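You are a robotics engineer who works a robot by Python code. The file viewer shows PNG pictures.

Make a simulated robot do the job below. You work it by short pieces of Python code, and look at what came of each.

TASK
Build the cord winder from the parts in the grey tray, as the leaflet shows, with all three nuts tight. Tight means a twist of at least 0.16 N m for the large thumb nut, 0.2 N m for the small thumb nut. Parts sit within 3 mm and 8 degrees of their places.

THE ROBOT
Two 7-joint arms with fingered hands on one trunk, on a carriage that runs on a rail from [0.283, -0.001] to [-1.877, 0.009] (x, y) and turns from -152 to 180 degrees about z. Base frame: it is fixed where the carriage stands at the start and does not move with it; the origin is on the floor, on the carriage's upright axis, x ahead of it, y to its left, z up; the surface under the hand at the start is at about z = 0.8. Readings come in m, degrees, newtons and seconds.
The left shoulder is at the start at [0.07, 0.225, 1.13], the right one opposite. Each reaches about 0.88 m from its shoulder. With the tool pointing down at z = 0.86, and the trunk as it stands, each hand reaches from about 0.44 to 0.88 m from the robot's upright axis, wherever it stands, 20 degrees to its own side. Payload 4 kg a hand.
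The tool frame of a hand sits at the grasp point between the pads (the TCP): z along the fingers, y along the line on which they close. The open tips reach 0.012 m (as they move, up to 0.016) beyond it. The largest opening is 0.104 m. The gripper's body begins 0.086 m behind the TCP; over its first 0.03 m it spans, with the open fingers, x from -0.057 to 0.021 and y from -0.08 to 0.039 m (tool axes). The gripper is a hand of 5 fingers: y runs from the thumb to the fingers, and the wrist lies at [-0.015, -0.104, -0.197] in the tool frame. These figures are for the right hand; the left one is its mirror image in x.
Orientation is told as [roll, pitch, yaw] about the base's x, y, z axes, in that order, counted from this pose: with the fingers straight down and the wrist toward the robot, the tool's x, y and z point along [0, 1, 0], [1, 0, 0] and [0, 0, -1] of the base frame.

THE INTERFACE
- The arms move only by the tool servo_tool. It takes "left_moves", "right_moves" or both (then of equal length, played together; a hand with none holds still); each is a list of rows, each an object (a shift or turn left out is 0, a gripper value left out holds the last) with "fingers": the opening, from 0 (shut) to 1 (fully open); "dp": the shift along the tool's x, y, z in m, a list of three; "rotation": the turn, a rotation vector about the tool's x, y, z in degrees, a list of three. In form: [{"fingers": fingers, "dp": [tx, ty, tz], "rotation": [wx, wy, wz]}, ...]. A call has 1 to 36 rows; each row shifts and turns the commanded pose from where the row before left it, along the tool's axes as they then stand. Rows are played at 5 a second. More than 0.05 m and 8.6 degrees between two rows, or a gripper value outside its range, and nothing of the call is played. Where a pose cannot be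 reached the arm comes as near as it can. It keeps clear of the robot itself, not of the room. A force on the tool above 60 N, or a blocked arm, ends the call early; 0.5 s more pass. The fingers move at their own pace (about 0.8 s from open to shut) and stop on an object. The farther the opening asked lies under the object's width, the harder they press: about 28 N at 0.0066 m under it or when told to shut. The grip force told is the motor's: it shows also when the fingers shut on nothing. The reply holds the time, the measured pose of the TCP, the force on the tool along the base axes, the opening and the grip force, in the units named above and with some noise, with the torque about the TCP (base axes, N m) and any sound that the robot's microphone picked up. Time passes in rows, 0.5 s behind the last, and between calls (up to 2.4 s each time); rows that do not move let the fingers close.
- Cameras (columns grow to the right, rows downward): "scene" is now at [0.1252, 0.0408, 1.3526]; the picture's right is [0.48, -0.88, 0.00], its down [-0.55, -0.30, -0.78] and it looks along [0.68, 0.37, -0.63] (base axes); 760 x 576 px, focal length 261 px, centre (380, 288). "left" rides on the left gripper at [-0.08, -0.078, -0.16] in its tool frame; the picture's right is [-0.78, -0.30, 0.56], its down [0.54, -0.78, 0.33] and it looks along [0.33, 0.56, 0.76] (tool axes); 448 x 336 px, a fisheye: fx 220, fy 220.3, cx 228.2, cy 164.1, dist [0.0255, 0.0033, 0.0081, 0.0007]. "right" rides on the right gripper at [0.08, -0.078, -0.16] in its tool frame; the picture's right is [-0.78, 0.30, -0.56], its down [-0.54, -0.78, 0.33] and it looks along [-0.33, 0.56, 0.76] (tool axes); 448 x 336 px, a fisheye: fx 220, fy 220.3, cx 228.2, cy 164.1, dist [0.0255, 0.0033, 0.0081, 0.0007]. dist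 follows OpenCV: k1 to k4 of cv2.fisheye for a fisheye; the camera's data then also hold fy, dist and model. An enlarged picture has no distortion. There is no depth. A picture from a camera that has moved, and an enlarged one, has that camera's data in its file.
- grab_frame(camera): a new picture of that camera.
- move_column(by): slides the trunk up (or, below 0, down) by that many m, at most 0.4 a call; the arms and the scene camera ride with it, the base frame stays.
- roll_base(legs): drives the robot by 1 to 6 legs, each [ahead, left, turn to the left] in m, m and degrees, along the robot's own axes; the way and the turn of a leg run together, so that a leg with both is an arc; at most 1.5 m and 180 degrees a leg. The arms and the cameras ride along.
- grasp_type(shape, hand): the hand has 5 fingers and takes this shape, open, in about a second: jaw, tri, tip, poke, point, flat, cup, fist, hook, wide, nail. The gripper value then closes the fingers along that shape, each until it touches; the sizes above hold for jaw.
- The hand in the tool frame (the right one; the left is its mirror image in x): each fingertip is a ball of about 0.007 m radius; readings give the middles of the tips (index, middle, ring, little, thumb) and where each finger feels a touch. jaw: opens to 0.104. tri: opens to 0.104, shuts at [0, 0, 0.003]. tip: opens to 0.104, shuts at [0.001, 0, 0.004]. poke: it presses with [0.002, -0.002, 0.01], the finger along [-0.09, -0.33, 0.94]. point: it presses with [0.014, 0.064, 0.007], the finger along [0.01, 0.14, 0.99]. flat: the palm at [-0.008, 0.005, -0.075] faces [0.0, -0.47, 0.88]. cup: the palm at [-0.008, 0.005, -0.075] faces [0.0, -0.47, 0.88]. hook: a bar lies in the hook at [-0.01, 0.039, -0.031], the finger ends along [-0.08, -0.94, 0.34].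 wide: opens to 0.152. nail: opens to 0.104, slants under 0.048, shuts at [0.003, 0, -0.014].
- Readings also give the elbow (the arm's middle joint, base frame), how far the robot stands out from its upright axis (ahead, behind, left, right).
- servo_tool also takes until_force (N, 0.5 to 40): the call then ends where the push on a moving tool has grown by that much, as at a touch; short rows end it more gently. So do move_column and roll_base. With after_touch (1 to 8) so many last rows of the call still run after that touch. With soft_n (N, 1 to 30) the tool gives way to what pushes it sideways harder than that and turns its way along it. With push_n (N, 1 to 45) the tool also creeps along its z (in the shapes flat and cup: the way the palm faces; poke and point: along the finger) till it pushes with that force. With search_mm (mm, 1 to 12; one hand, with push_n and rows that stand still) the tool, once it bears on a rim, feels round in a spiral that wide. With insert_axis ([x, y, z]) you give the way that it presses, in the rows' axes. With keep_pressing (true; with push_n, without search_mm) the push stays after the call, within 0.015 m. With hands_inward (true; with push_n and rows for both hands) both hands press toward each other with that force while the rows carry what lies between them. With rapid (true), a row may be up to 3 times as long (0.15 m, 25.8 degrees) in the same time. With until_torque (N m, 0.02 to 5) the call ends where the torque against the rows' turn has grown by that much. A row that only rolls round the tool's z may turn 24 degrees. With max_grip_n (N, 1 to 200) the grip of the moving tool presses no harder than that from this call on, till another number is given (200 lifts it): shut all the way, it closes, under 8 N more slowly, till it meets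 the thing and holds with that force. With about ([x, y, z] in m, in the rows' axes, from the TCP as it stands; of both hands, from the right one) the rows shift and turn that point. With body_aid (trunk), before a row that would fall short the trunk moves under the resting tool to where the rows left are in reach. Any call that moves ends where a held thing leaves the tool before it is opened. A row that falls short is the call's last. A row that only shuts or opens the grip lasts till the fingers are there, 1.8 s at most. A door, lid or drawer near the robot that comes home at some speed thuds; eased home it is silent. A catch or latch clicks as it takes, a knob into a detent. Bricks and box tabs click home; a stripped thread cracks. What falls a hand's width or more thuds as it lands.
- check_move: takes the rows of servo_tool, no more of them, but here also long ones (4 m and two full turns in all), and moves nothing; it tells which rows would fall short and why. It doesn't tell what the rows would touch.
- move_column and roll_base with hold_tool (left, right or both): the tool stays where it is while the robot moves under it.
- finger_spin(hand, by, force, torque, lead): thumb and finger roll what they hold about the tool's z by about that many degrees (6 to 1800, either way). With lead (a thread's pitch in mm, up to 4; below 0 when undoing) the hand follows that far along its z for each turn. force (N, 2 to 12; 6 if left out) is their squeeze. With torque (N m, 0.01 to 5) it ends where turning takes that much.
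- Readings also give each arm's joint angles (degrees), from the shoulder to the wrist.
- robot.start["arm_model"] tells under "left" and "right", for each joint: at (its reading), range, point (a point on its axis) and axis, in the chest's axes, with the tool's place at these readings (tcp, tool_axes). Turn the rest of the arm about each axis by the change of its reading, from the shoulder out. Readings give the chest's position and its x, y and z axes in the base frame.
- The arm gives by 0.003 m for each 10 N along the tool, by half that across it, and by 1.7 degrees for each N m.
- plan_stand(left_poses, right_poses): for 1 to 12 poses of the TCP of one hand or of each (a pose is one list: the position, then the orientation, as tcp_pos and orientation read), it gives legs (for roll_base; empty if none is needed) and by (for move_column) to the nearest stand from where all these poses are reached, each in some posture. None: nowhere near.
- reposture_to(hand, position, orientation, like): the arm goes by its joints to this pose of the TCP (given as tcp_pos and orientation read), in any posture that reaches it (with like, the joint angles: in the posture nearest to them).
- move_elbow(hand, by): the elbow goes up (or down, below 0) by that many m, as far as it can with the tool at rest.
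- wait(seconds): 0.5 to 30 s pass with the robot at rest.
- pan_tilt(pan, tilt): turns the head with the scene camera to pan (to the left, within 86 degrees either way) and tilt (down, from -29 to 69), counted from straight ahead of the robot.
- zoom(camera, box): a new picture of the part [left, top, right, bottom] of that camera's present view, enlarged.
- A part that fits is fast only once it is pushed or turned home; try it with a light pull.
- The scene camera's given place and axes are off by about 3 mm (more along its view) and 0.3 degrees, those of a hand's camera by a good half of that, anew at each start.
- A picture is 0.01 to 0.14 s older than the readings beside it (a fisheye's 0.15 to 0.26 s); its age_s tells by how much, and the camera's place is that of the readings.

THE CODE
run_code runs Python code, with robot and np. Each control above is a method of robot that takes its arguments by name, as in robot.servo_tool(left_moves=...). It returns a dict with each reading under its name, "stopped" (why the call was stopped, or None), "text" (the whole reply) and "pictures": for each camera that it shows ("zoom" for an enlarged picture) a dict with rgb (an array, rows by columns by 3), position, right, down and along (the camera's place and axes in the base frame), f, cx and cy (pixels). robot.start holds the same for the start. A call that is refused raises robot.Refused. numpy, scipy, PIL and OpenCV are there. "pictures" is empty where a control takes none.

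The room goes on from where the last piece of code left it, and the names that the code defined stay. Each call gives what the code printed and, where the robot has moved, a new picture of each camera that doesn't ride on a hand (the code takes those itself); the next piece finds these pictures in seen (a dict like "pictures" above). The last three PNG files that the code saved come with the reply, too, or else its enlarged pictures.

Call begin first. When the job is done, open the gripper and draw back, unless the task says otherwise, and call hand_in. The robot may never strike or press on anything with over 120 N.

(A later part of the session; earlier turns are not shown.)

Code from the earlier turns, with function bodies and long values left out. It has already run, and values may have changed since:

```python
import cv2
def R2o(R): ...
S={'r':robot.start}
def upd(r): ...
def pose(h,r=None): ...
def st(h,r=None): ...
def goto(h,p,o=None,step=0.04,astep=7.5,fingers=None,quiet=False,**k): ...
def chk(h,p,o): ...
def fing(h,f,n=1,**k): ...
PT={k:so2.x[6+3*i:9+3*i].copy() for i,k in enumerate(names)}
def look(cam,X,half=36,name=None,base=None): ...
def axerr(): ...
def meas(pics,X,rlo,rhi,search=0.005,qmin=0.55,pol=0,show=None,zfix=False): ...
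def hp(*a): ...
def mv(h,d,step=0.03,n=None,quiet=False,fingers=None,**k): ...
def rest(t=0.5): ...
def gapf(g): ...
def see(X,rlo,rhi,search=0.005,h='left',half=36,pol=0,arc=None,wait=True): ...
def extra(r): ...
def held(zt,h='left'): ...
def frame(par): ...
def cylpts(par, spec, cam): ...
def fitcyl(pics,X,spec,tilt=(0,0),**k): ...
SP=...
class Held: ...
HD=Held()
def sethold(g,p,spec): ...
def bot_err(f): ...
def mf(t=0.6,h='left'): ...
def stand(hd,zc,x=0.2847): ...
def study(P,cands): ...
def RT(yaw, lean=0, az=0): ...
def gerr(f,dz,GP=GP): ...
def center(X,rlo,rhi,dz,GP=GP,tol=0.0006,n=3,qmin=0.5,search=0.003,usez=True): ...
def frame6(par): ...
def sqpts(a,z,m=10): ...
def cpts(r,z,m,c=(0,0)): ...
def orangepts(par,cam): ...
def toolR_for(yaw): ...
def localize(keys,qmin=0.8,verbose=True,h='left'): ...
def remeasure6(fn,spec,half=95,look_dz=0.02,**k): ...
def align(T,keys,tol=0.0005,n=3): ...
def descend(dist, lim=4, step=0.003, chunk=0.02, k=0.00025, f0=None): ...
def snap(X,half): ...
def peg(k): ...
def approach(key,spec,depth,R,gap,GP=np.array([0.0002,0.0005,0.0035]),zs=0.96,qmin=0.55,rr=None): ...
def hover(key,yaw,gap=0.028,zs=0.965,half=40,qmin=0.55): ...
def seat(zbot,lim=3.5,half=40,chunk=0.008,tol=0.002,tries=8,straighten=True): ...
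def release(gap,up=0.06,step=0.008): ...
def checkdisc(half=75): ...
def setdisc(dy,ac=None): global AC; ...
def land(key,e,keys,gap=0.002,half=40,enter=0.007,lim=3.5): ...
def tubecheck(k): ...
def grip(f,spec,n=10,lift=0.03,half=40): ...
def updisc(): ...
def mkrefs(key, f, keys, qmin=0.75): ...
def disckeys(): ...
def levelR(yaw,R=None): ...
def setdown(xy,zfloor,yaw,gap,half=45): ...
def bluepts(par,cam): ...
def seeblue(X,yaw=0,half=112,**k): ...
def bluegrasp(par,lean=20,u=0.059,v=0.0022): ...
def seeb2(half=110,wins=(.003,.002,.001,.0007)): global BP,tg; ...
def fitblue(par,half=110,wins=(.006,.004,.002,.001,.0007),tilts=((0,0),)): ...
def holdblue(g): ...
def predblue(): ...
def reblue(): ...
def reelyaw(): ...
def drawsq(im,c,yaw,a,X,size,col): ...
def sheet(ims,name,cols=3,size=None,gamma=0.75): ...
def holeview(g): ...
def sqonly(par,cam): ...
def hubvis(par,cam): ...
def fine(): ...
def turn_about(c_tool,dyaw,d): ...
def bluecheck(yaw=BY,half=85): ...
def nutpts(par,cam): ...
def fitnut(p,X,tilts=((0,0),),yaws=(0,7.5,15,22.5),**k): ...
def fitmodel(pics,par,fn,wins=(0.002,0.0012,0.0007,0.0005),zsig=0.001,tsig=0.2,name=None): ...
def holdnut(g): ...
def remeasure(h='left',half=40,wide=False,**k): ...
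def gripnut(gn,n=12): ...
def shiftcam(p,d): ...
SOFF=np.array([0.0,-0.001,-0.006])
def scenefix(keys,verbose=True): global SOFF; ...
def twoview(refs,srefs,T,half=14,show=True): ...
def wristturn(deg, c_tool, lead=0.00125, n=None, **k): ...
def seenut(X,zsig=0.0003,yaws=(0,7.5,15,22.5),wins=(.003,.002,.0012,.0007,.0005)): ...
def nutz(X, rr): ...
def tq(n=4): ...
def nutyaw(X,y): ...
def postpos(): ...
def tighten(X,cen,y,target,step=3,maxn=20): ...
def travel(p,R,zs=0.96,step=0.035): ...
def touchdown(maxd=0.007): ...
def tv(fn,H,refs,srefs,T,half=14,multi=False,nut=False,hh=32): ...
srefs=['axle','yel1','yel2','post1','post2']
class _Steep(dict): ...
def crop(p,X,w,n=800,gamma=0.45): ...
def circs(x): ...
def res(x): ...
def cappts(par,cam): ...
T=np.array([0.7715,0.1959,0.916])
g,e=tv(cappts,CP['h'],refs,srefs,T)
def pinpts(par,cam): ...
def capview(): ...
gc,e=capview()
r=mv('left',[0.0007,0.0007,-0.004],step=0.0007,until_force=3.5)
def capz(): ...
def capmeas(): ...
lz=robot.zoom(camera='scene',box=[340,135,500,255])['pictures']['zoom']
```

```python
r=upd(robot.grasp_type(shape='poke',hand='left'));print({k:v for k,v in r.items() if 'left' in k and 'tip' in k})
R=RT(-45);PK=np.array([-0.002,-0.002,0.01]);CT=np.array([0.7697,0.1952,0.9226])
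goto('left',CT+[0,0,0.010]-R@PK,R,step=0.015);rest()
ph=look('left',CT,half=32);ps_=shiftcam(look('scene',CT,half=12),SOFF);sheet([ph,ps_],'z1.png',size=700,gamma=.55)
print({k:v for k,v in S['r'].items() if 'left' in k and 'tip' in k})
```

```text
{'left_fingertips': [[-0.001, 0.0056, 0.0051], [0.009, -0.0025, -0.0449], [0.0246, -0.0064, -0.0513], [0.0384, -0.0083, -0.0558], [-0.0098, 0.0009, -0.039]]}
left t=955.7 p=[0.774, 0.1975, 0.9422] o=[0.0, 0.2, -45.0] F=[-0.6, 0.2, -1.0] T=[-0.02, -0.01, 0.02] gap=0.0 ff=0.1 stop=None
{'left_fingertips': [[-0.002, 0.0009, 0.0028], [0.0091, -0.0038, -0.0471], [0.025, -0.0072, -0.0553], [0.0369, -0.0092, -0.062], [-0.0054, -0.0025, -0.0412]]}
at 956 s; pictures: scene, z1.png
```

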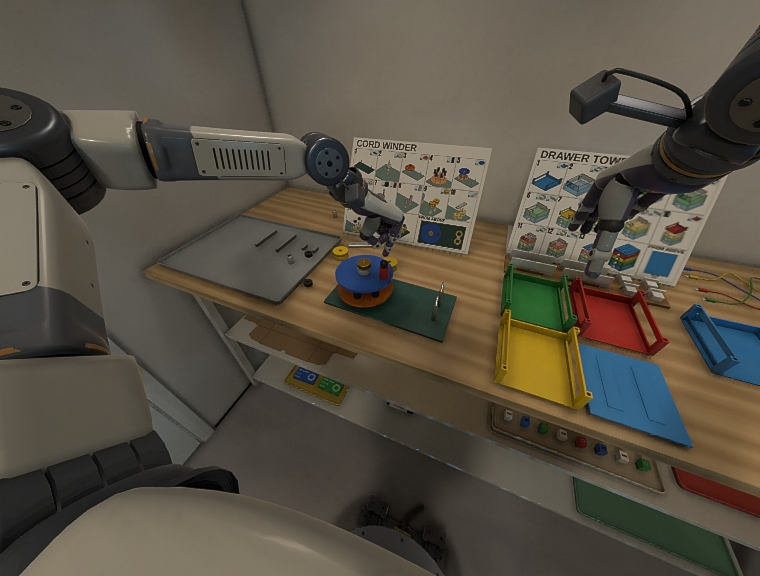

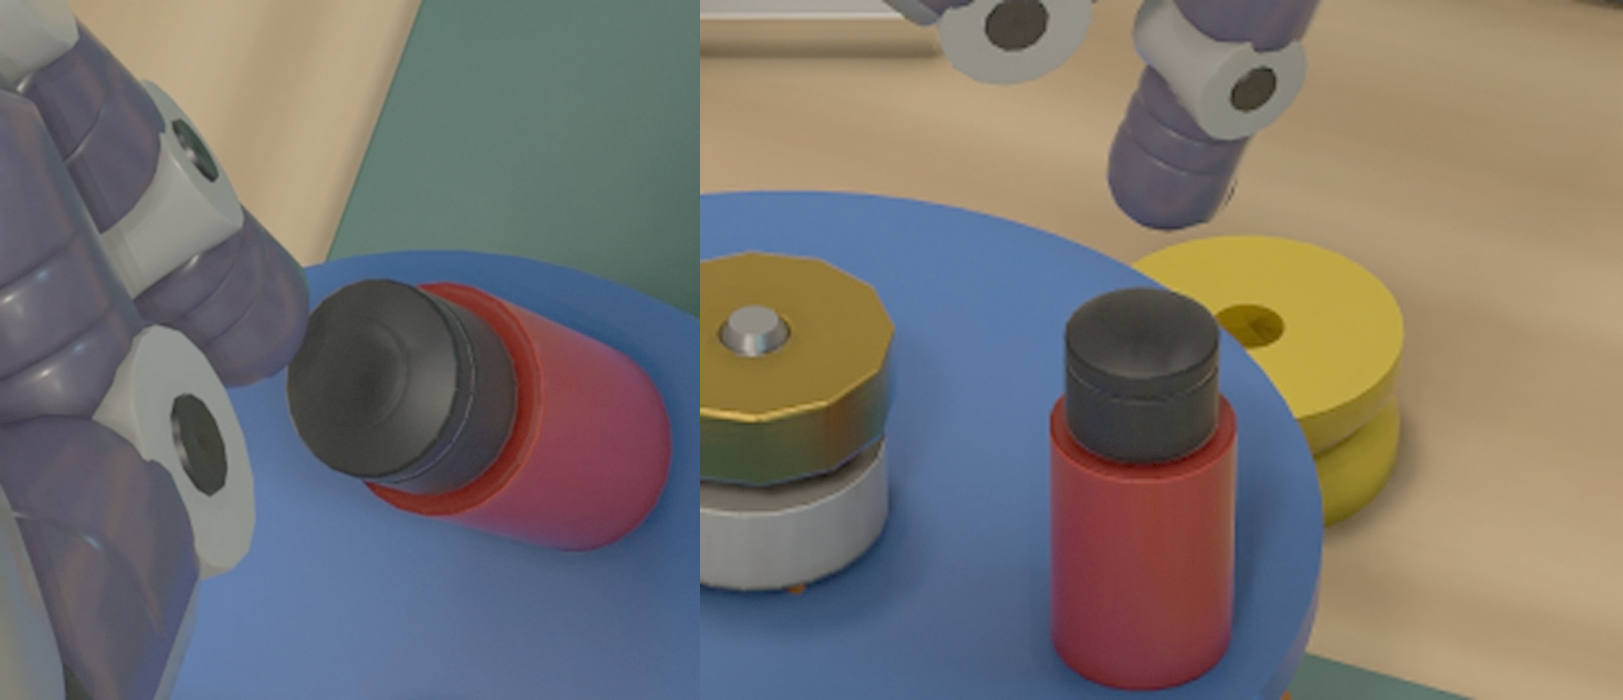

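```python
tp,tR=pose('left');B=np.array([-0.002,0.0009,0.0028]);b=tp+tR@B;print(b)
f=fitmodel([ph],np.r_[CT[:2],0.9197,0,0],cappts,zsig=0.0002,wins=(.002,.001,.0007,.0004));print(f['C'],f['q'])
e=f['C']-(ph['tool'][0]+ph['tool'][1]@B);print(e)
mv('left',[e[0],e[1],-0.006],step=0.003);rest()
ph=look('left',CT,half=32);ps_=shiftcam(look('scene',CT,half=12),SOFF);sheet([ph,ps_],'z1.png',size=700,gamma=.55)
f=fitmodel([ph],np.r_[CT[:2],0.9197,0,0],cappts,zsig=0.0002,wins=(.002,.001,.0007,.0004));e=f['C']-(ph['tool'][0]+ph['tool'][1]@B);print(e,f['q'])
```

```text
[0.77311873 0.19525285 0.93969843]
[0.76888993 0.19639661 0.91966142] 0.9418604651162791
[-0.00416017  0.00188838 -0.02070719]
left t=957.2 p=[0.77, 0.1982, 0.9357] o=[0.0, 0.1, -45.0] F=[0.3, 0.0, -1.1] T=[0.04, 0.03, -0.01] gap=0.0 ff=0.0 stop=None
[-1.82387903e-04  8.08163761e-05 -1.29112154e-02] 0.8837209302325582
at 958 s; pictures: scene, z1.png
```

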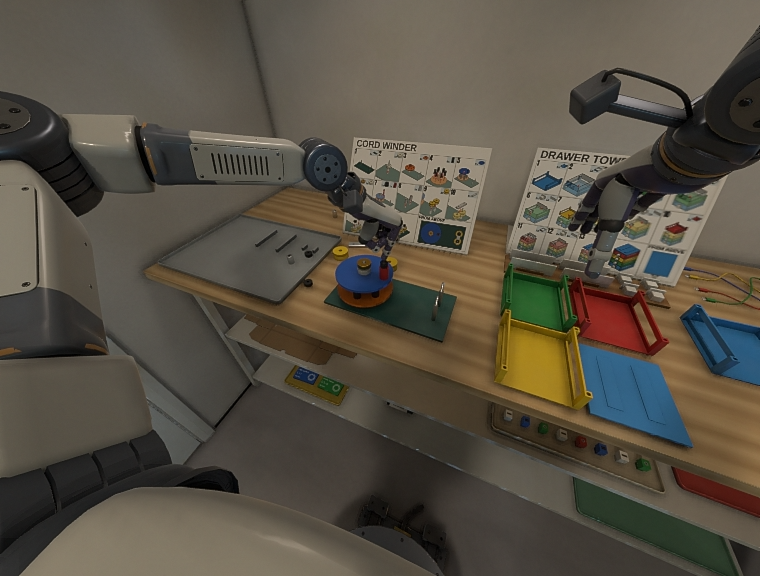

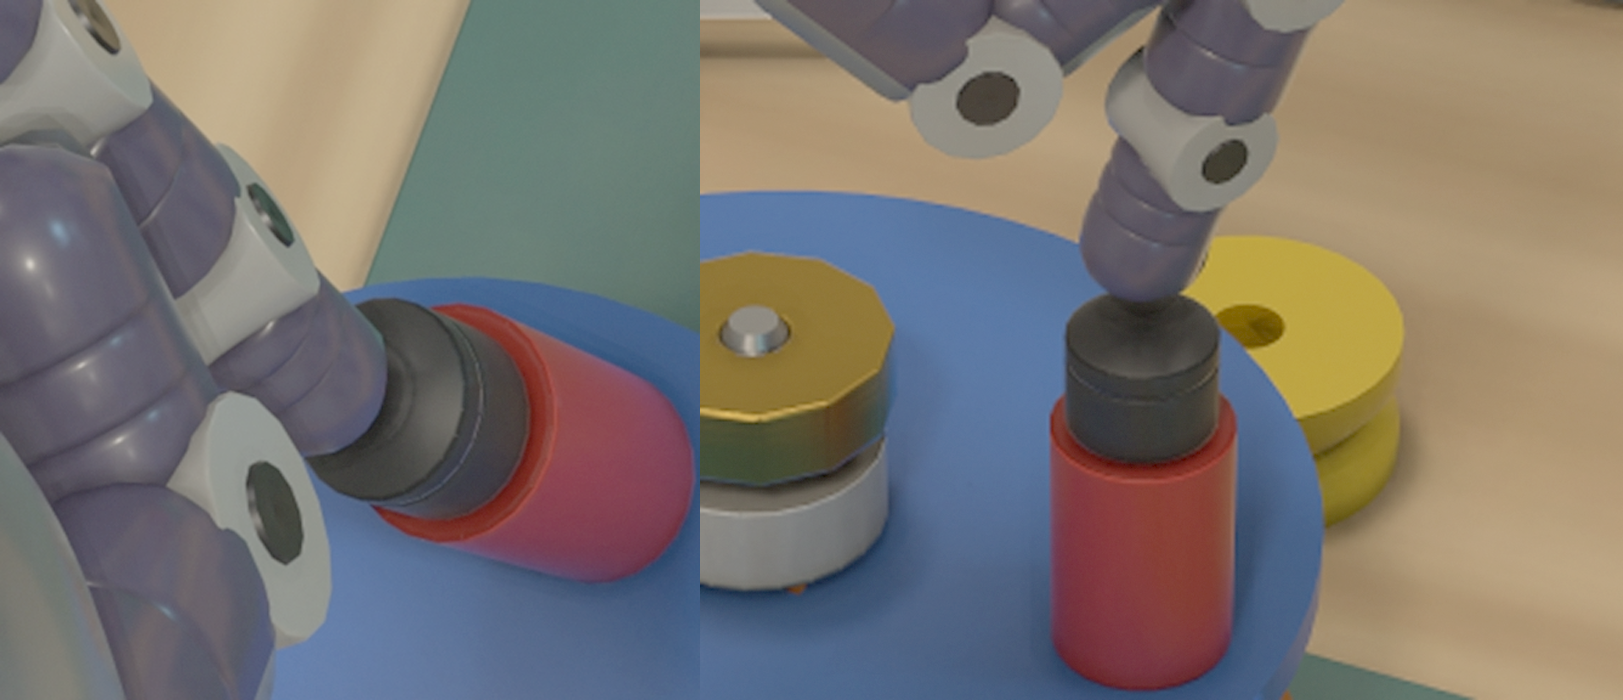

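```python
before=ps_
r=mv('left',[0,0,-0.008],step=0.001,until_force=4);print(extra(r),mf())
for i in range(4):
    F=mf()
    if F[2]>11: break
    r=mv('left',[0,0,-0.0012],step=0.0006);print(extra(r),mf(),S['r']['left_fingertips'][0])
ps_=shiftcam(look('scene',CT,half=12),SOFF);ph=look('left',CT,half=32);sheet([before,ps_],'z1.png',size=700,gamma=.55)
```

```text
left t=960.0 p=[0.7695, 0.1985, 0.9322] o=[0.0, 0.1, -45.0] F=[-0.1, -1.1, 1.6] T=[-0.02, 0.02, 0.01] gap=0.0 ff=0.2 stop=stopped in row 9 (left hand): the force on the tool changed by as much as was asked; the commanded pose now lies on the row's line, as far along as the tool got
{'left_touch': [[-0.0044, 0.0039, 0.0103], None, None, None, None], 'stopped in row 9 (left hand)': "the force on the tool changed by as much as was asked; the commanded pose now lies on the row's line, as far along as the tool got"} [ 0.43 -0.54  1.63]
left t=962.2 p=[0.7706, 0.1977, 0.9319] o=[0.0, 0.0, -45.0] F=[-0.3, 0.0, 3.3] T=[0.02, -0.04, -0.01] gap=0.0 ff=0.0 stop=None
{'left_touch': [[-0.0047, 0.0058, 0.0106], None, None, None, None]} [-0.22  0.01  3.4 ] [-0.0024, 0.0024, 0.0026]
left t=964.3 p=[0.7698, 0.1971, 0.9314] o=[0.0, 0.0, -45.0] F=[-0.7, -0.2, 4.5] T=[-0.01, 0.05, 0.02] gap=0.0 ff=0.0 stop=None
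{'left_touch': [[-0.0049, 0.0049, 0.0113], None, None, None, None]} [-0.2  -0.77  3.97] [-0.0012, 0.0014, 0.0021]
left t=966.2 p=[0.7698, 0.1972, 0.9312] o=[0.0, -0.1, -45.0] F=[0.1, -1.1, 5.8] T=[-0.05, 0.02, 0.0] gap=0.0 ff=0.1 stop=None
{'left_touch': [[-0.0054, 0.0046, 0.0108], None, None, None, None]} [-0.12 -1.21  5.27] [-0.0027, 0.0003, 0.0033]
left t=967.9 p=[0.7682, 0.1975, 0.9307] o=[0.0, -0.1, -45.0] F=[0.0, -1.2, 7.2] T=[-0.04, 0.01, 0.02] gap=0.0 ff=0.1 stop=None
{'left_touch': [[-0.0052, 0.0039, 0.0093], None, None, None, None]} [-0.08 -1.37  7.55] [-0.0026, 0.0012, 0.0036]
at 969 s; pictures: scene, z1.png
```

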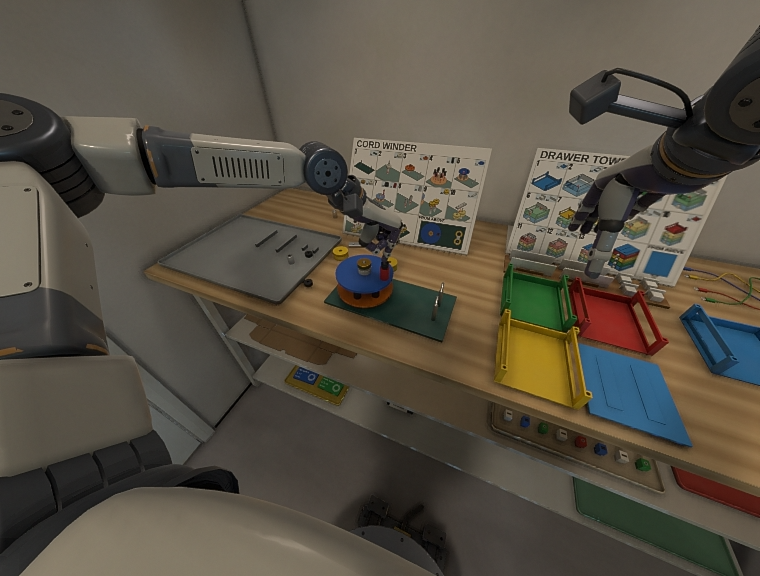

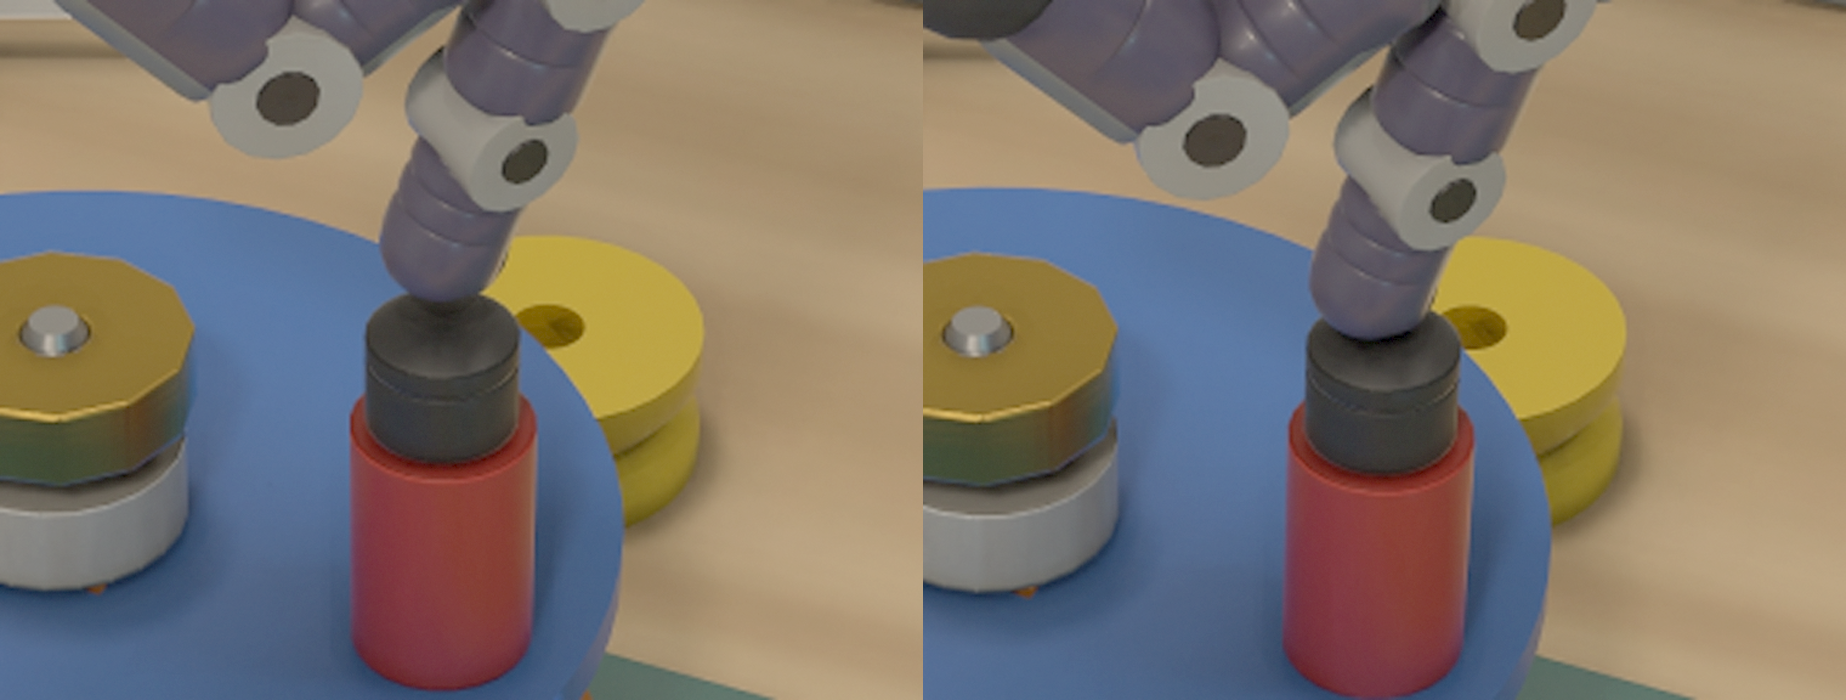

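```python
for i in range(4):
    F=mf()
    if F[2]>11: break
    r=mv('left',[0,-0.0002,-0.0015],step=0.0005);print(extra(r),mf())
ps_=shiftcam(look('scene',CT,half=12),SOFF)
mv('left',[0,0,0.008],step=0.001);mv('left',[0,0,0.04],step=0.015)
rest();p3=shiftcam(look('scene',CT,half=12),SOFF)
capmeas()
sheet([before,ps_,p3],'z2.png',size=480,gamma=.55)
b=bluecheck()
```

```text
left t=970.1 p=[0.7697, 0.1951, 0.9315] o=[-0.1, -0.2, -45.1] F=[-0.2, -1.9, 9.6] T=[-0.08, 0.02, -0.01] gap=0.0 ff=0.0 stop=None
{'left_touch': [[-0.0049, 0.0035, 0.011], None, None, None, None]} [-0.35 -1.15  9.62]
left t=972.4 p=[0.7688, 0.1958, 0.931] o=[0.1, -0.5, -44.9] F=[-1.2, -2.9, 13.3] T=[-0.09, -0.01, -0.02] gap=0.0 ff=0.1 stop=None
{'left_touch': [[-0.0049, 0.0049, 0.0107], None, None, None, None]} [-0.5  -1.75 12.87]
left t=975.9 p=[0.7687, 0.1984, 0.9312] o=[-0.1, 0.1, -45.0] F=[0.3, -0.7, 1.9] T=[0.0, 0.03, 0.02] gap=0.0 ff=0.0 stop=None
left t=977.1 p=[0.7686, 0.1978, 0.9722] o=[-0.1, 0.1, -45.0] F=[-0.1, -0.2, -0.1] T=[-0.01, 0.01, -0.01] gap=0.0 ff=0.0 stop=None
  scene offset [-1.8 -1.6 -4.6] res [ 0.3 -0.4  0.1  0.1  0.1  0.2 -0.3  0.2 -0.2 -0.1 -0.  -0.1]
red [0.7703 0.1964 0.9045] 0.78 0.69 cap rim [0.7697 0.196  0.919 ] [-0.9  2. ] 0.94
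 blue [0.7725 0.2478 0.8731] [ 1.2 -1.2 -0.3] 0.44
at 978 s; pictures: scene, z1.png, z2.png
```

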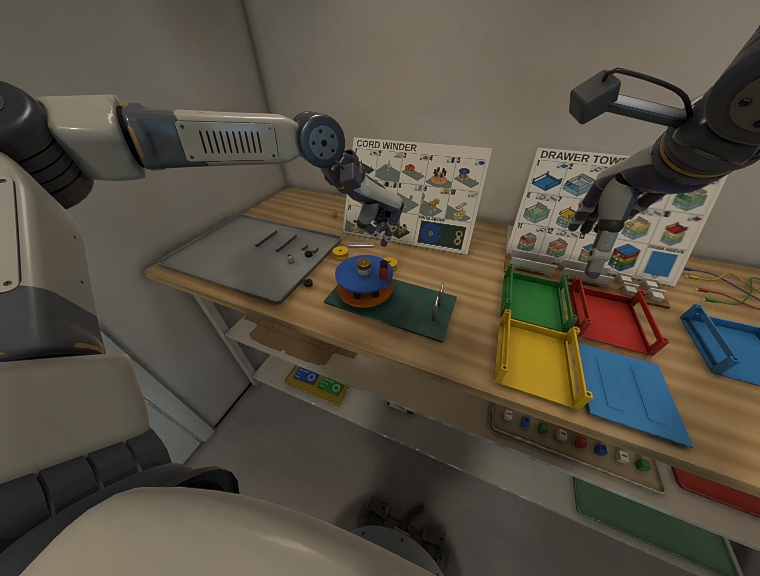

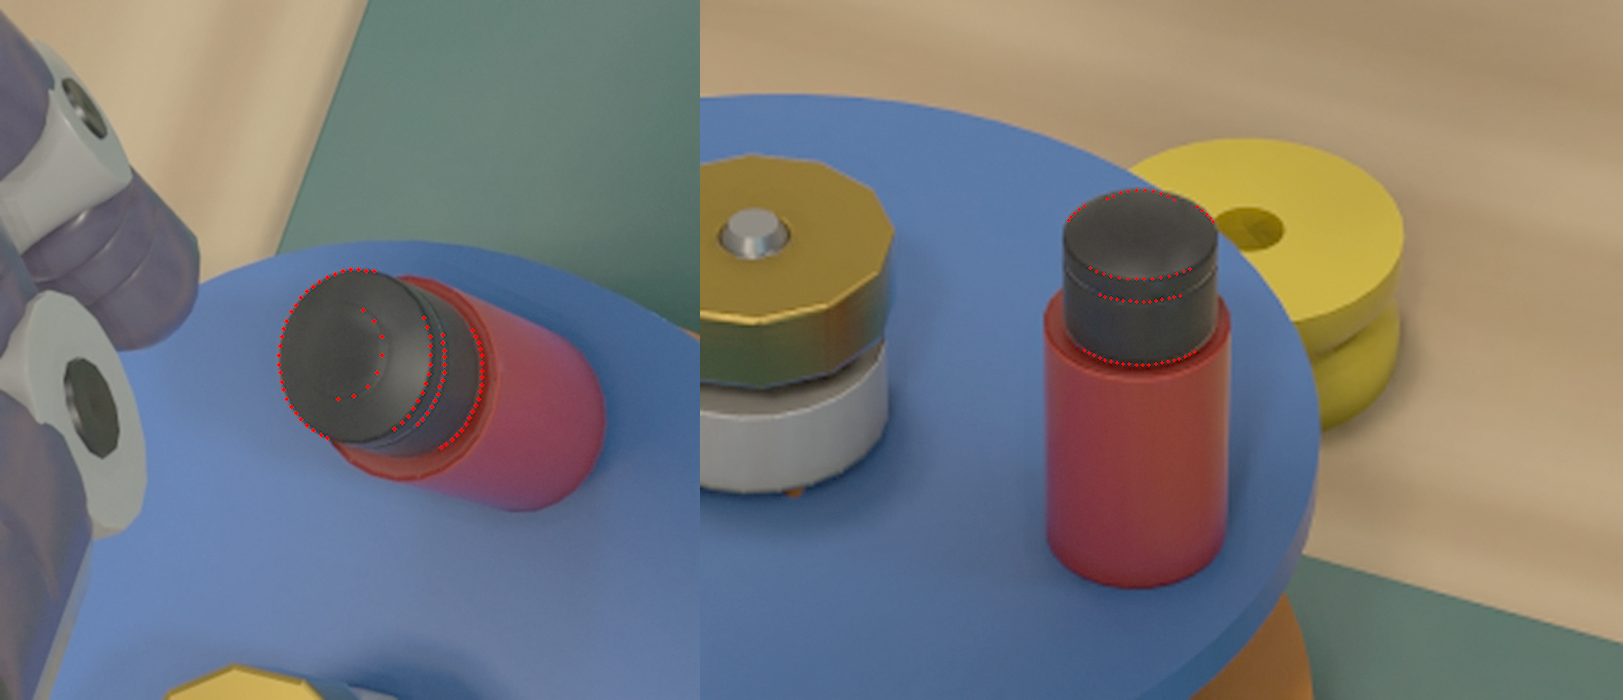

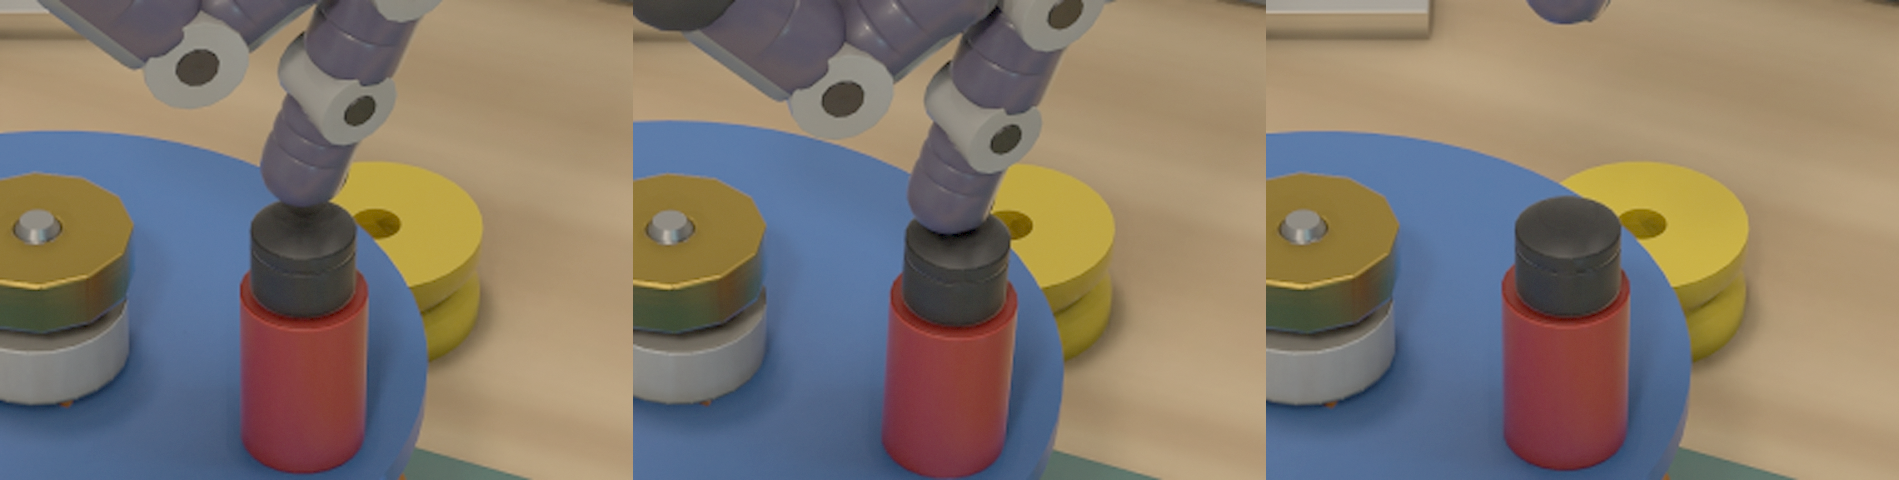

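```python
print(st('right'))
pr,Rr=pose('right');c=chk('right',[0.68,-0.30,1.08],R2o(Rr));print(c['text'][:300])
goto('right',[0.68,-0.30,1.08],Rr)
r=upd(robot.grasp_type(shape='tri',hand='left'));rest(1.0);fing('left',gapf(0.03));print(S['r']['left_fingertips'])
for y in (-45,-70,-90):
    print(y,chk('left',[0.742,0.064,0.83],[0,0,y])['text'][:200])
scenefix(srefs);p=shiftcam(look('scene',PT['sp1'],half=25),SOFF);p2=shiftcam(look('scene',np.array([1.116,0.53,0.82]),half=25),SOFF)
sheet([p,p2],'z1.png',size=600)
```

```text
right t=978.1 p=[0.7194, -0.1197, 1.0676] o=[0.0, 0.0, 0.2] F=[-0.2, -0.4, 0.3] T=[-0.02, 0.03, 0.01] gap=0.1035 ff=0.2 stop=None
every row is in reach
right fingertips at the last pose, as now bent (base frame): [[0.738, -0.294, 1.077], [0.739, -0.311, 1.076], [0.739, -0.328, 1.08], [0.737, -0.343, 1.099], [0.621, -0.3, 1.078]]
right t=979.5 p=[0.6806, -0.2998, 1.0806] o=[0.1, 0.0, 0.2] F=[0.1, -0.3, -0.6] T=[-0.03, 0.0, 0.01] gap=0.1035 ff=0.1 stop=None
[[-0.008, 0.022, 0.0033], [0.0096, 0.0206, 0.0044], [0.025, -0.0072, -0.0553], [0.0361, -0.0077, -0.0621], [-0.0003, -0.0203, 0.0022]]
-45 every row is in reach
left fingertips at the last pose, as now bent (base frame): [[0.752, 0.042, 0.827], [0.763, 0.055, 0.826], [0.755, 0.086, 0.885], [0.762, 0.095, 0.892], [0.727, 0.078, 0.828]]
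-70 every row is in reach
left fingertips at the last pose, as now bent (base frame): [[0.742, 0.04, 0.827], [0.758, 0.047, 0.826], [0.763, 0.079, 0.885], [0.773, 0.083, 0.892], [0.735, 0.083, 0.828]]
-90 left hand would fall short: row 6 (row 6: joint 1, 2 at its end (1 is at the shoulder); short by 0.02 m and 4.0 degrees; another posture of the arm reaches the last pose; with body_aid the robot looks
    axle [-0.4  0.5] 0.88
    yel1 [-0.5 -0.2] 0.89
    yel2 [ 0.6 -0.1] 0.72
    post1 [-4.  -1.4] 0.4
    post2 [0.1 0.1] 0.83
  scene offset [-1.8 -1.6 -4.7] res [ 0.3 -0.4  0.1  0.1  0.1  0.3 -0.3  0.2 -0.3 -0.1 -0.  -0.1]
at 983 s; pictures: scene, z1.png
```

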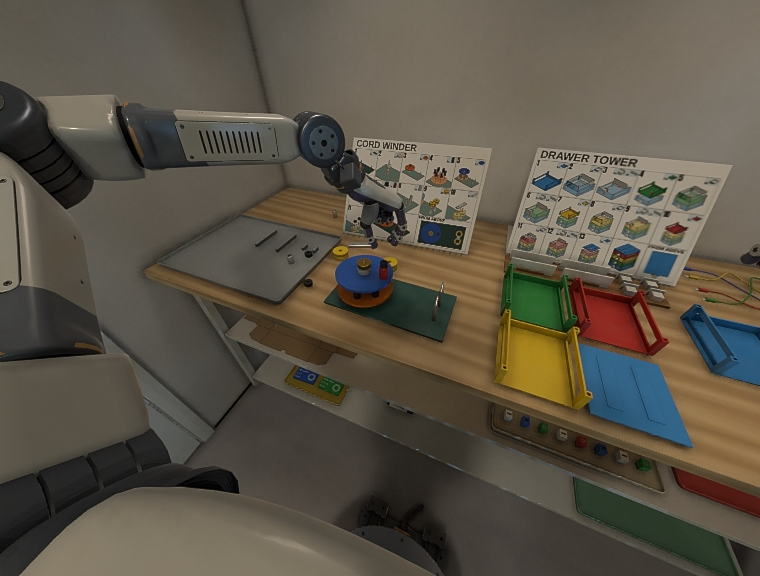

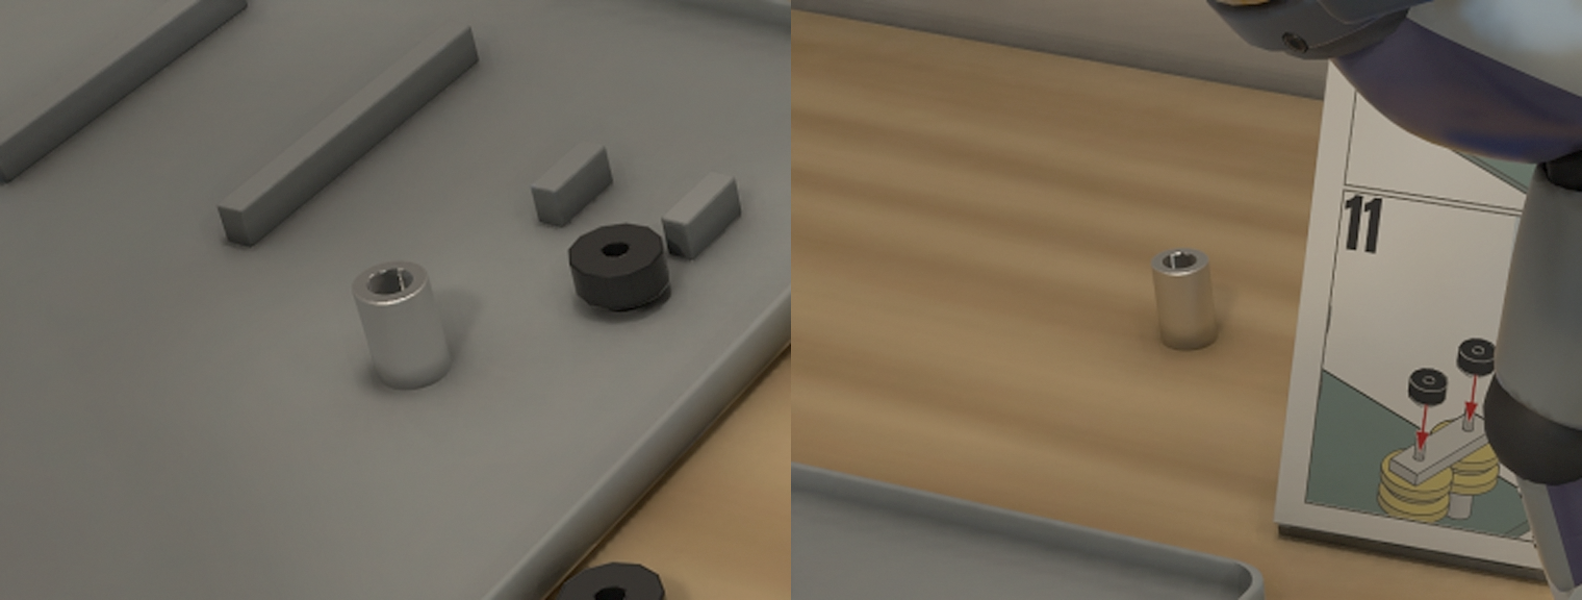

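```python
HD.nut=False
f=approach('sp1',SP['sp'],0.007,RT(-10),0.029,zs=0.97,rr=(0.0051,0.0056))
ps_=shiftcam(look('scene',PT['sp1'],half=18),SOFF)
g=fitcyl([f['p']],f['C'],SP['sp'],zsig=0.0003,tsig=0.01);print(g['C'],g['q'],f['C'])
sheet(g['ims']+[ps_],'z2.png',size=600)
```

```text
travel [0.8112, 0.5079, 0.8777] [-0.2, -0.1, -10.1] [-52.0, 112.8, 39.3, 77.2, 114.7, -42.4, -12.0] elbow [0.3931, 0.5318, 1.1296]
 seen [0.8081 0.5048 0.8283] [ -3.5  -2.3 -52.2] 0.4
Traceback (most recent call last):
  File "code131", line 2, in <module>
    f=approach('sp1',SP['sp'],0.007,RT(-10),0.029,zs=0.97,rr=(0.0051,0.0056))
  File "code44", line 18, in approach
    assert f['q']>qmin and np.hypot(*e[:2])<0.0065,'not where expected'
           ^^^^^^^^^^^^^^^^^^^^^^^^^^^^^^^^^^^^^^^
AssertionError: not where expected
at 990 s; pictures: scene, z1.png
```

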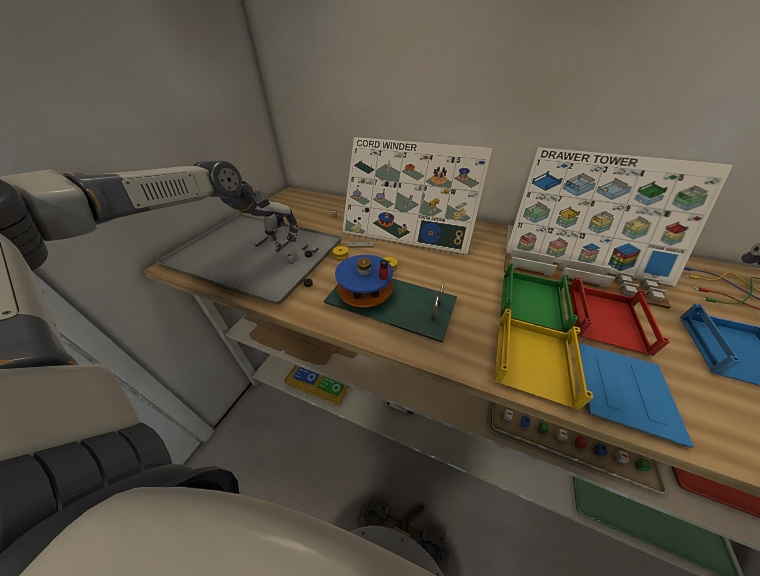

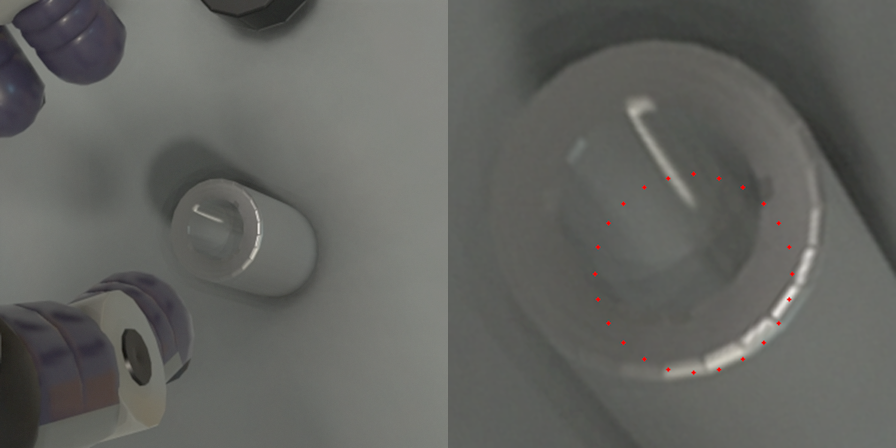

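```python
def boost(p,k=3.0):
    a=np.asarray(p['rgb']).astype(np.float32);n=a.shape[0];m=np.median(a[n//3:2*n//3,a.shape[1]//3:2*a.shape[1]//3],axis=(0,1))
    a=cv2.GaussianBlur(a,(0,0),0.7)
    q=dict(p);q['rgb']=np.clip(110+110*np.tanh((a-m)*k/110),0,255).astype(np.uint8);return q
def seecyl(X,spec,k=3.0,half=36,starts=((0,0),(.0015,0),(-.0015,0),(0,.0015),(0,-.0015)),zsig=0.0002,wait=True):
    if wait: rest()
    p=look('left',X,half=half);pb=boost(p,k) if k else p;best=None
    for d in starts:
        g=fitcyl([pb],np.array(X)+[d[0],d[1],0],spec,zsig=zsig,tsig=0.005)
        if best is None or g['q']>best['q']: best=g
    tp,tR=p['tool'];best['p']=p;best['rel']=tR.T@(best['C']-tp);best['im']=best['ims'][0];return best
f=seecyl(PT['sp1'],SP['sp']);print(f['C'],f['q']);sheet(f['ims'],'z1.png',size=600,gamma=1)
```

```text
[0.81201148 0.50602677 0.82838463] 0.7265625
at 990 s; pictures: scene, z1.png
```

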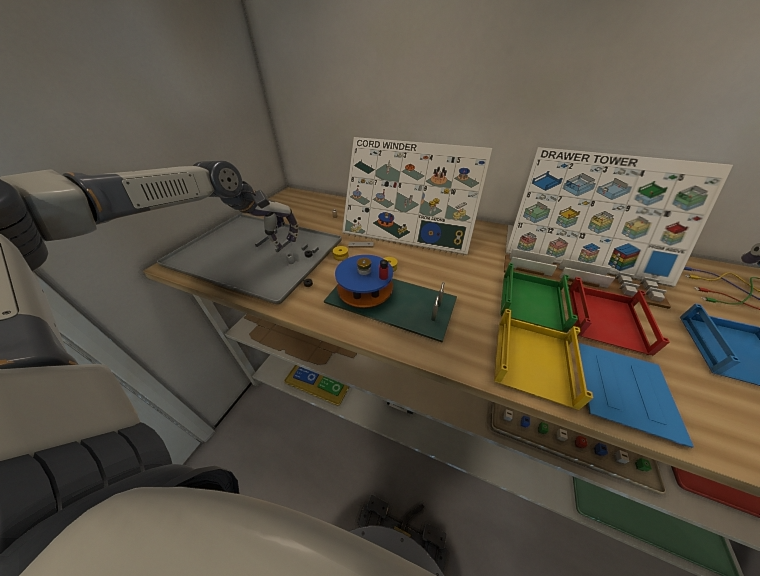

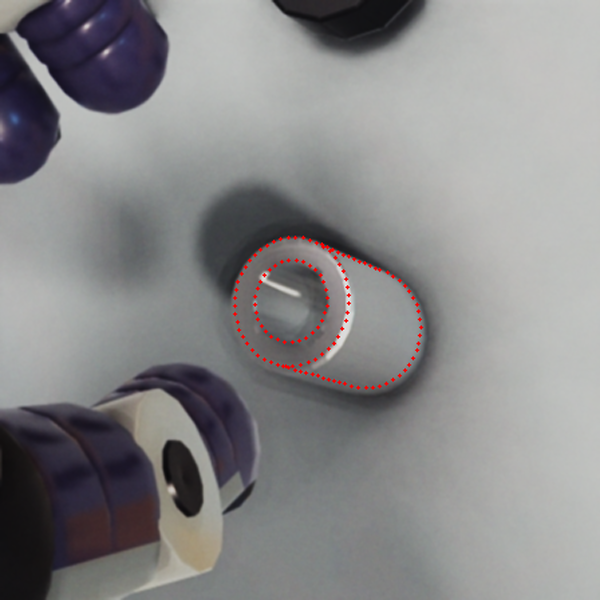

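```python
for ro in (.0085,.0087,.0089,.009):
    for h_ in (.024,.025):
        g=fitcyl([boost(f['p'])],f['C'],(ro,.0054,h_),zsig=0.0002,tsig=.005);print(ro,h_,g['C'].round(4),round(g['q'],2))
SP['sp']=(0.0089,0.0054,0.024)
GPA=np.array([0.0002,0.0005,0.0035])
def descend_on(X,spec,depth,k=3.0,qmin=0.5,half=36,GP=GPA):
    f=seecyl(X,spec,k,half);e=gerr(f,-depth,GP);print(' seen',f['C'].round(4),(e*1000).round(1),round(f['q'],2));sheet(f['ims'],'z1.png',size=500,gamma=1)
    assert f['q']>qmin and np.hypot(*e[:2])<0.0065
    X=np.r_[f['C'][:2],X[2]];mv('left',[e[0],e[1],e[2]+depth+0.014],step=0.012,quiet=True)
    f=seecyl(X,spec,k,half);e=gerr(f,-depth,GP);print(' seen',(e*1000).round(1),round(f['q'],2));sheet(f['ims'],'z1.png',size=500,gamma=1)
    assert f['q']>qmin-.1 and np.hypot(*e[:2])<0.004
    r=mv('left',e,step=0.004,until_force=3.5,quiet=True)
    if r['stopped']: print(' touch',st('left'))
    for i in range(3):
        f=seecyl(X,spec,k,half);e=gerr(f,-depth,GP);print('  err',(e*1000).round(1),round(f['q'],2));sheet(f['ims'],'z1.png',size=500,gamma=1)
        assert f['q']>qmin-.15 and np.hypot(*e[:2])<0.004
        if np.hypot(*e[:2])<0.0006: break
        mv('left',[e[0],e[1],0],quiet=True)
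    sheet(f['ims']+[look('scene',X,half=18)],'z1.png',size=600,gamma=.8)
    return f
f=descend_on(np.r_[f['C'][:2],0.8285],SP['sp'],0.0065)
```

```text
0.0085 0.024 [0.8119 0.506  0.8284] 0.7
0.0085 0.025 [0.812  0.5061 0.8284] 0.62
0.0087 0.024 [0.8118 0.5062 0.8285] 0.74
0.0087 0.025 [0.8118 0.5063 0.8285] 0.77
0.0089 0.024 [0.8116 0.5063 0.8285] 0.87
0.0089 0.025 [0.8118 0.5064 0.8284] 0.89
0.009 0.024 [0.8115 0.5063 0.8284] 0.91
0.009 0.025 [0.8117 0.5063 0.8284] 0.9
 seen [0.8115 0.5062 0.8286] [ -0.2  -0.9 -51.5] 0.93
 seen [  0.9  -0.7 -20.4] 0.88
  err [ 0.5 -0.8  0.3] 0.84
  err [-0.3 -0.2  1.1] 0.88
at 995 s; pictures: scene, z1.png
```

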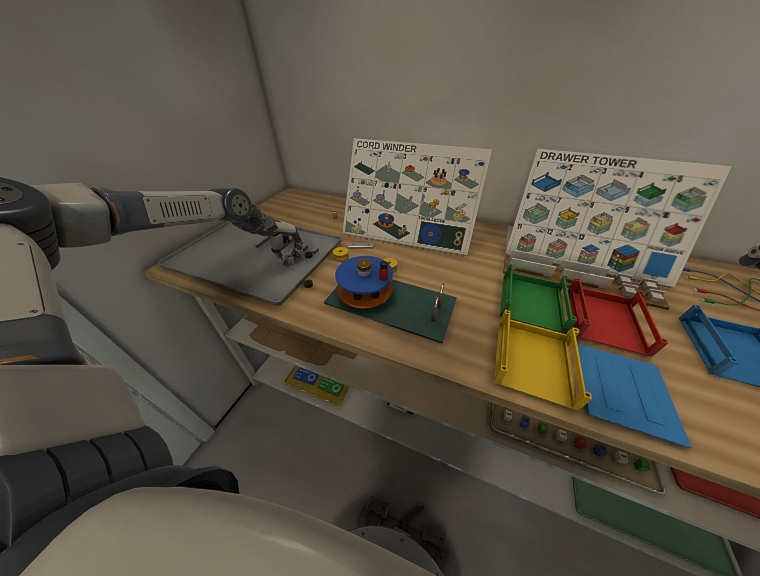

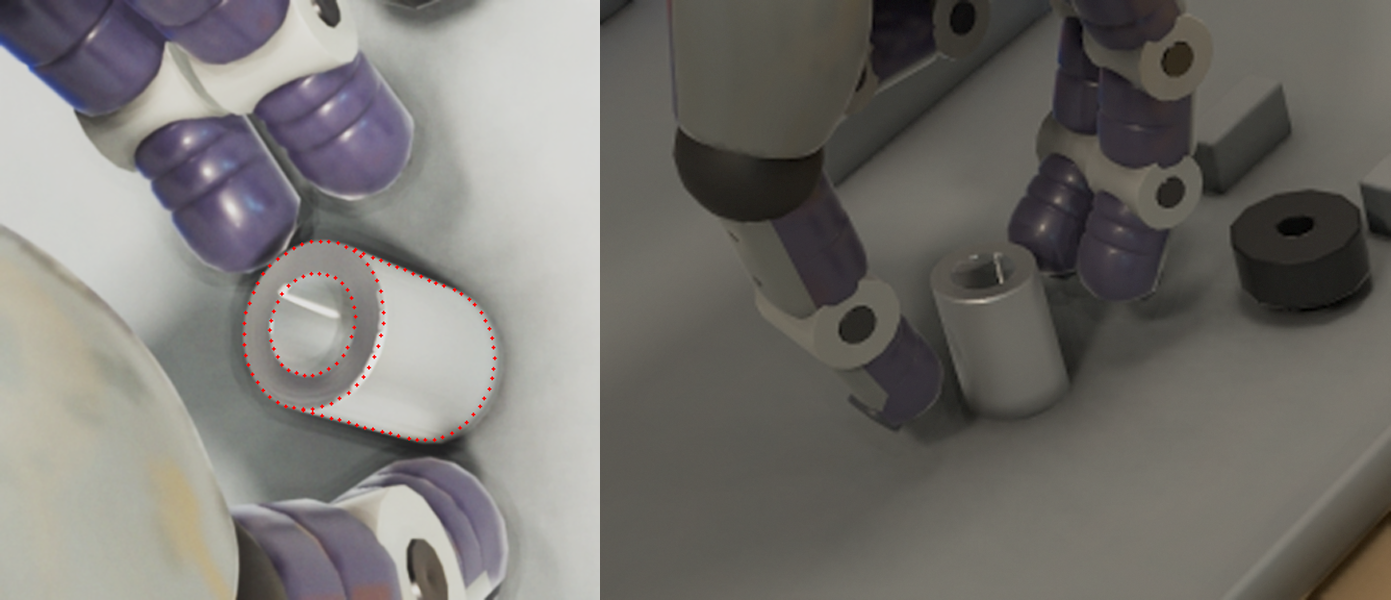

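```python
SP['sp']=(0.009,0.0054,0.024)
g=grip(f,SP['sp'],n=10)
```

```text
 grip 0.0094 9.8 [[-0.0053, 0.0089, 0.0042], [0.0051, 0.0081, 0.0038], None, None, [-0.0011, -0.0066, 0.0027]]
 lifted 0.009 10.0 [[-0.005, 0.0083, 0.0031], [0.0059, 0.0073, 0.0046], None, None, [-0.0005, -0.0068, 0.0021]]
held top [-0.77  1.78 -5.49] bot [-1.56 -0.16 18.42] tilt(world) [-0.9  4.9] q 0.81
at 1000 s; pictures: scene, z0.png
```

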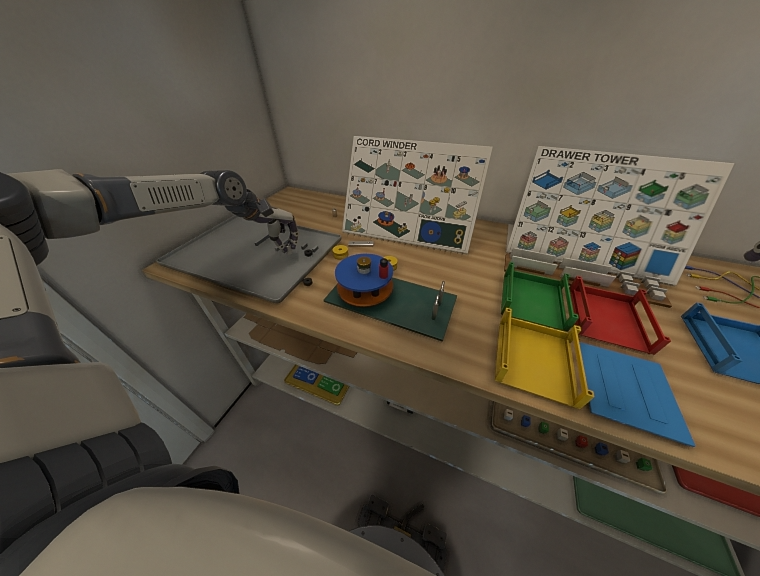

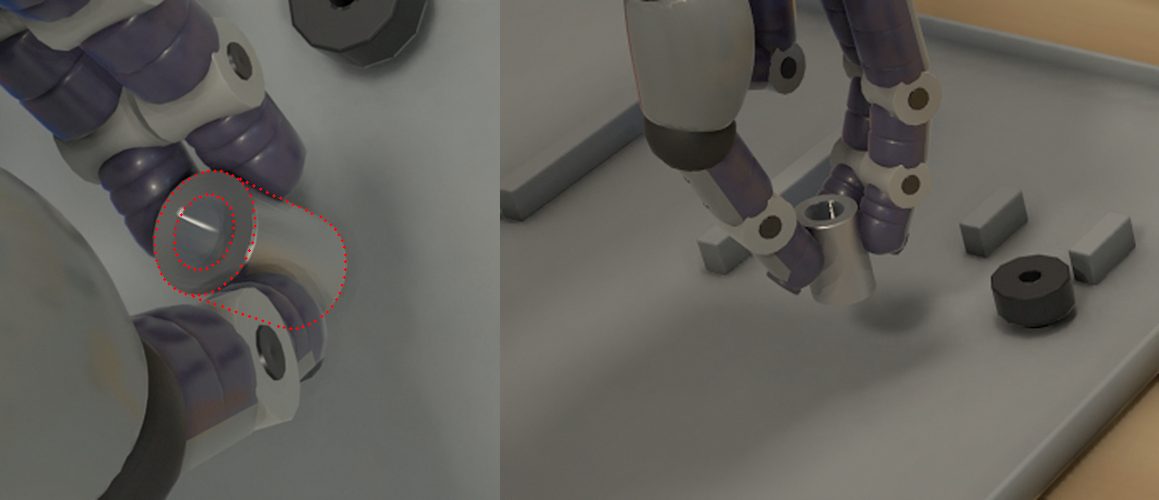

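```python
f,e=hover('post1',-60,gap=0.028,zs=0.975)
ps_=shiftcam(look('scene',PT['post1']+[0,0,0.01],half=25),SOFF);sheet([ps_],'z2.png',size=600)
```

```text
travel [0.7901, 0.0635, 0.9278] [1.7, -4.6, -60.0] [-57.4, 146.4, 55.4, 95.8, 125.3, -32.8, -16.2] elbow [0.5221, 0.3968, 1.1977]
held top [-1.18  1.12 -6.36] bot [-1.52 -0.49 17.59] tilt(world) [-0.2 -1.3] q 0.8
held top [-1.86  0.87 -6.8 ] bot [-1.98 -0.77 17.14] tilt(world) [ 0.2 -0.4] q 0.86
 target [-0.4 -0.7  0. ] err [  0.8  -0.6 -27.8] q 0.74
at 1007 s; pictures: scene, z1.png, z2.png
```

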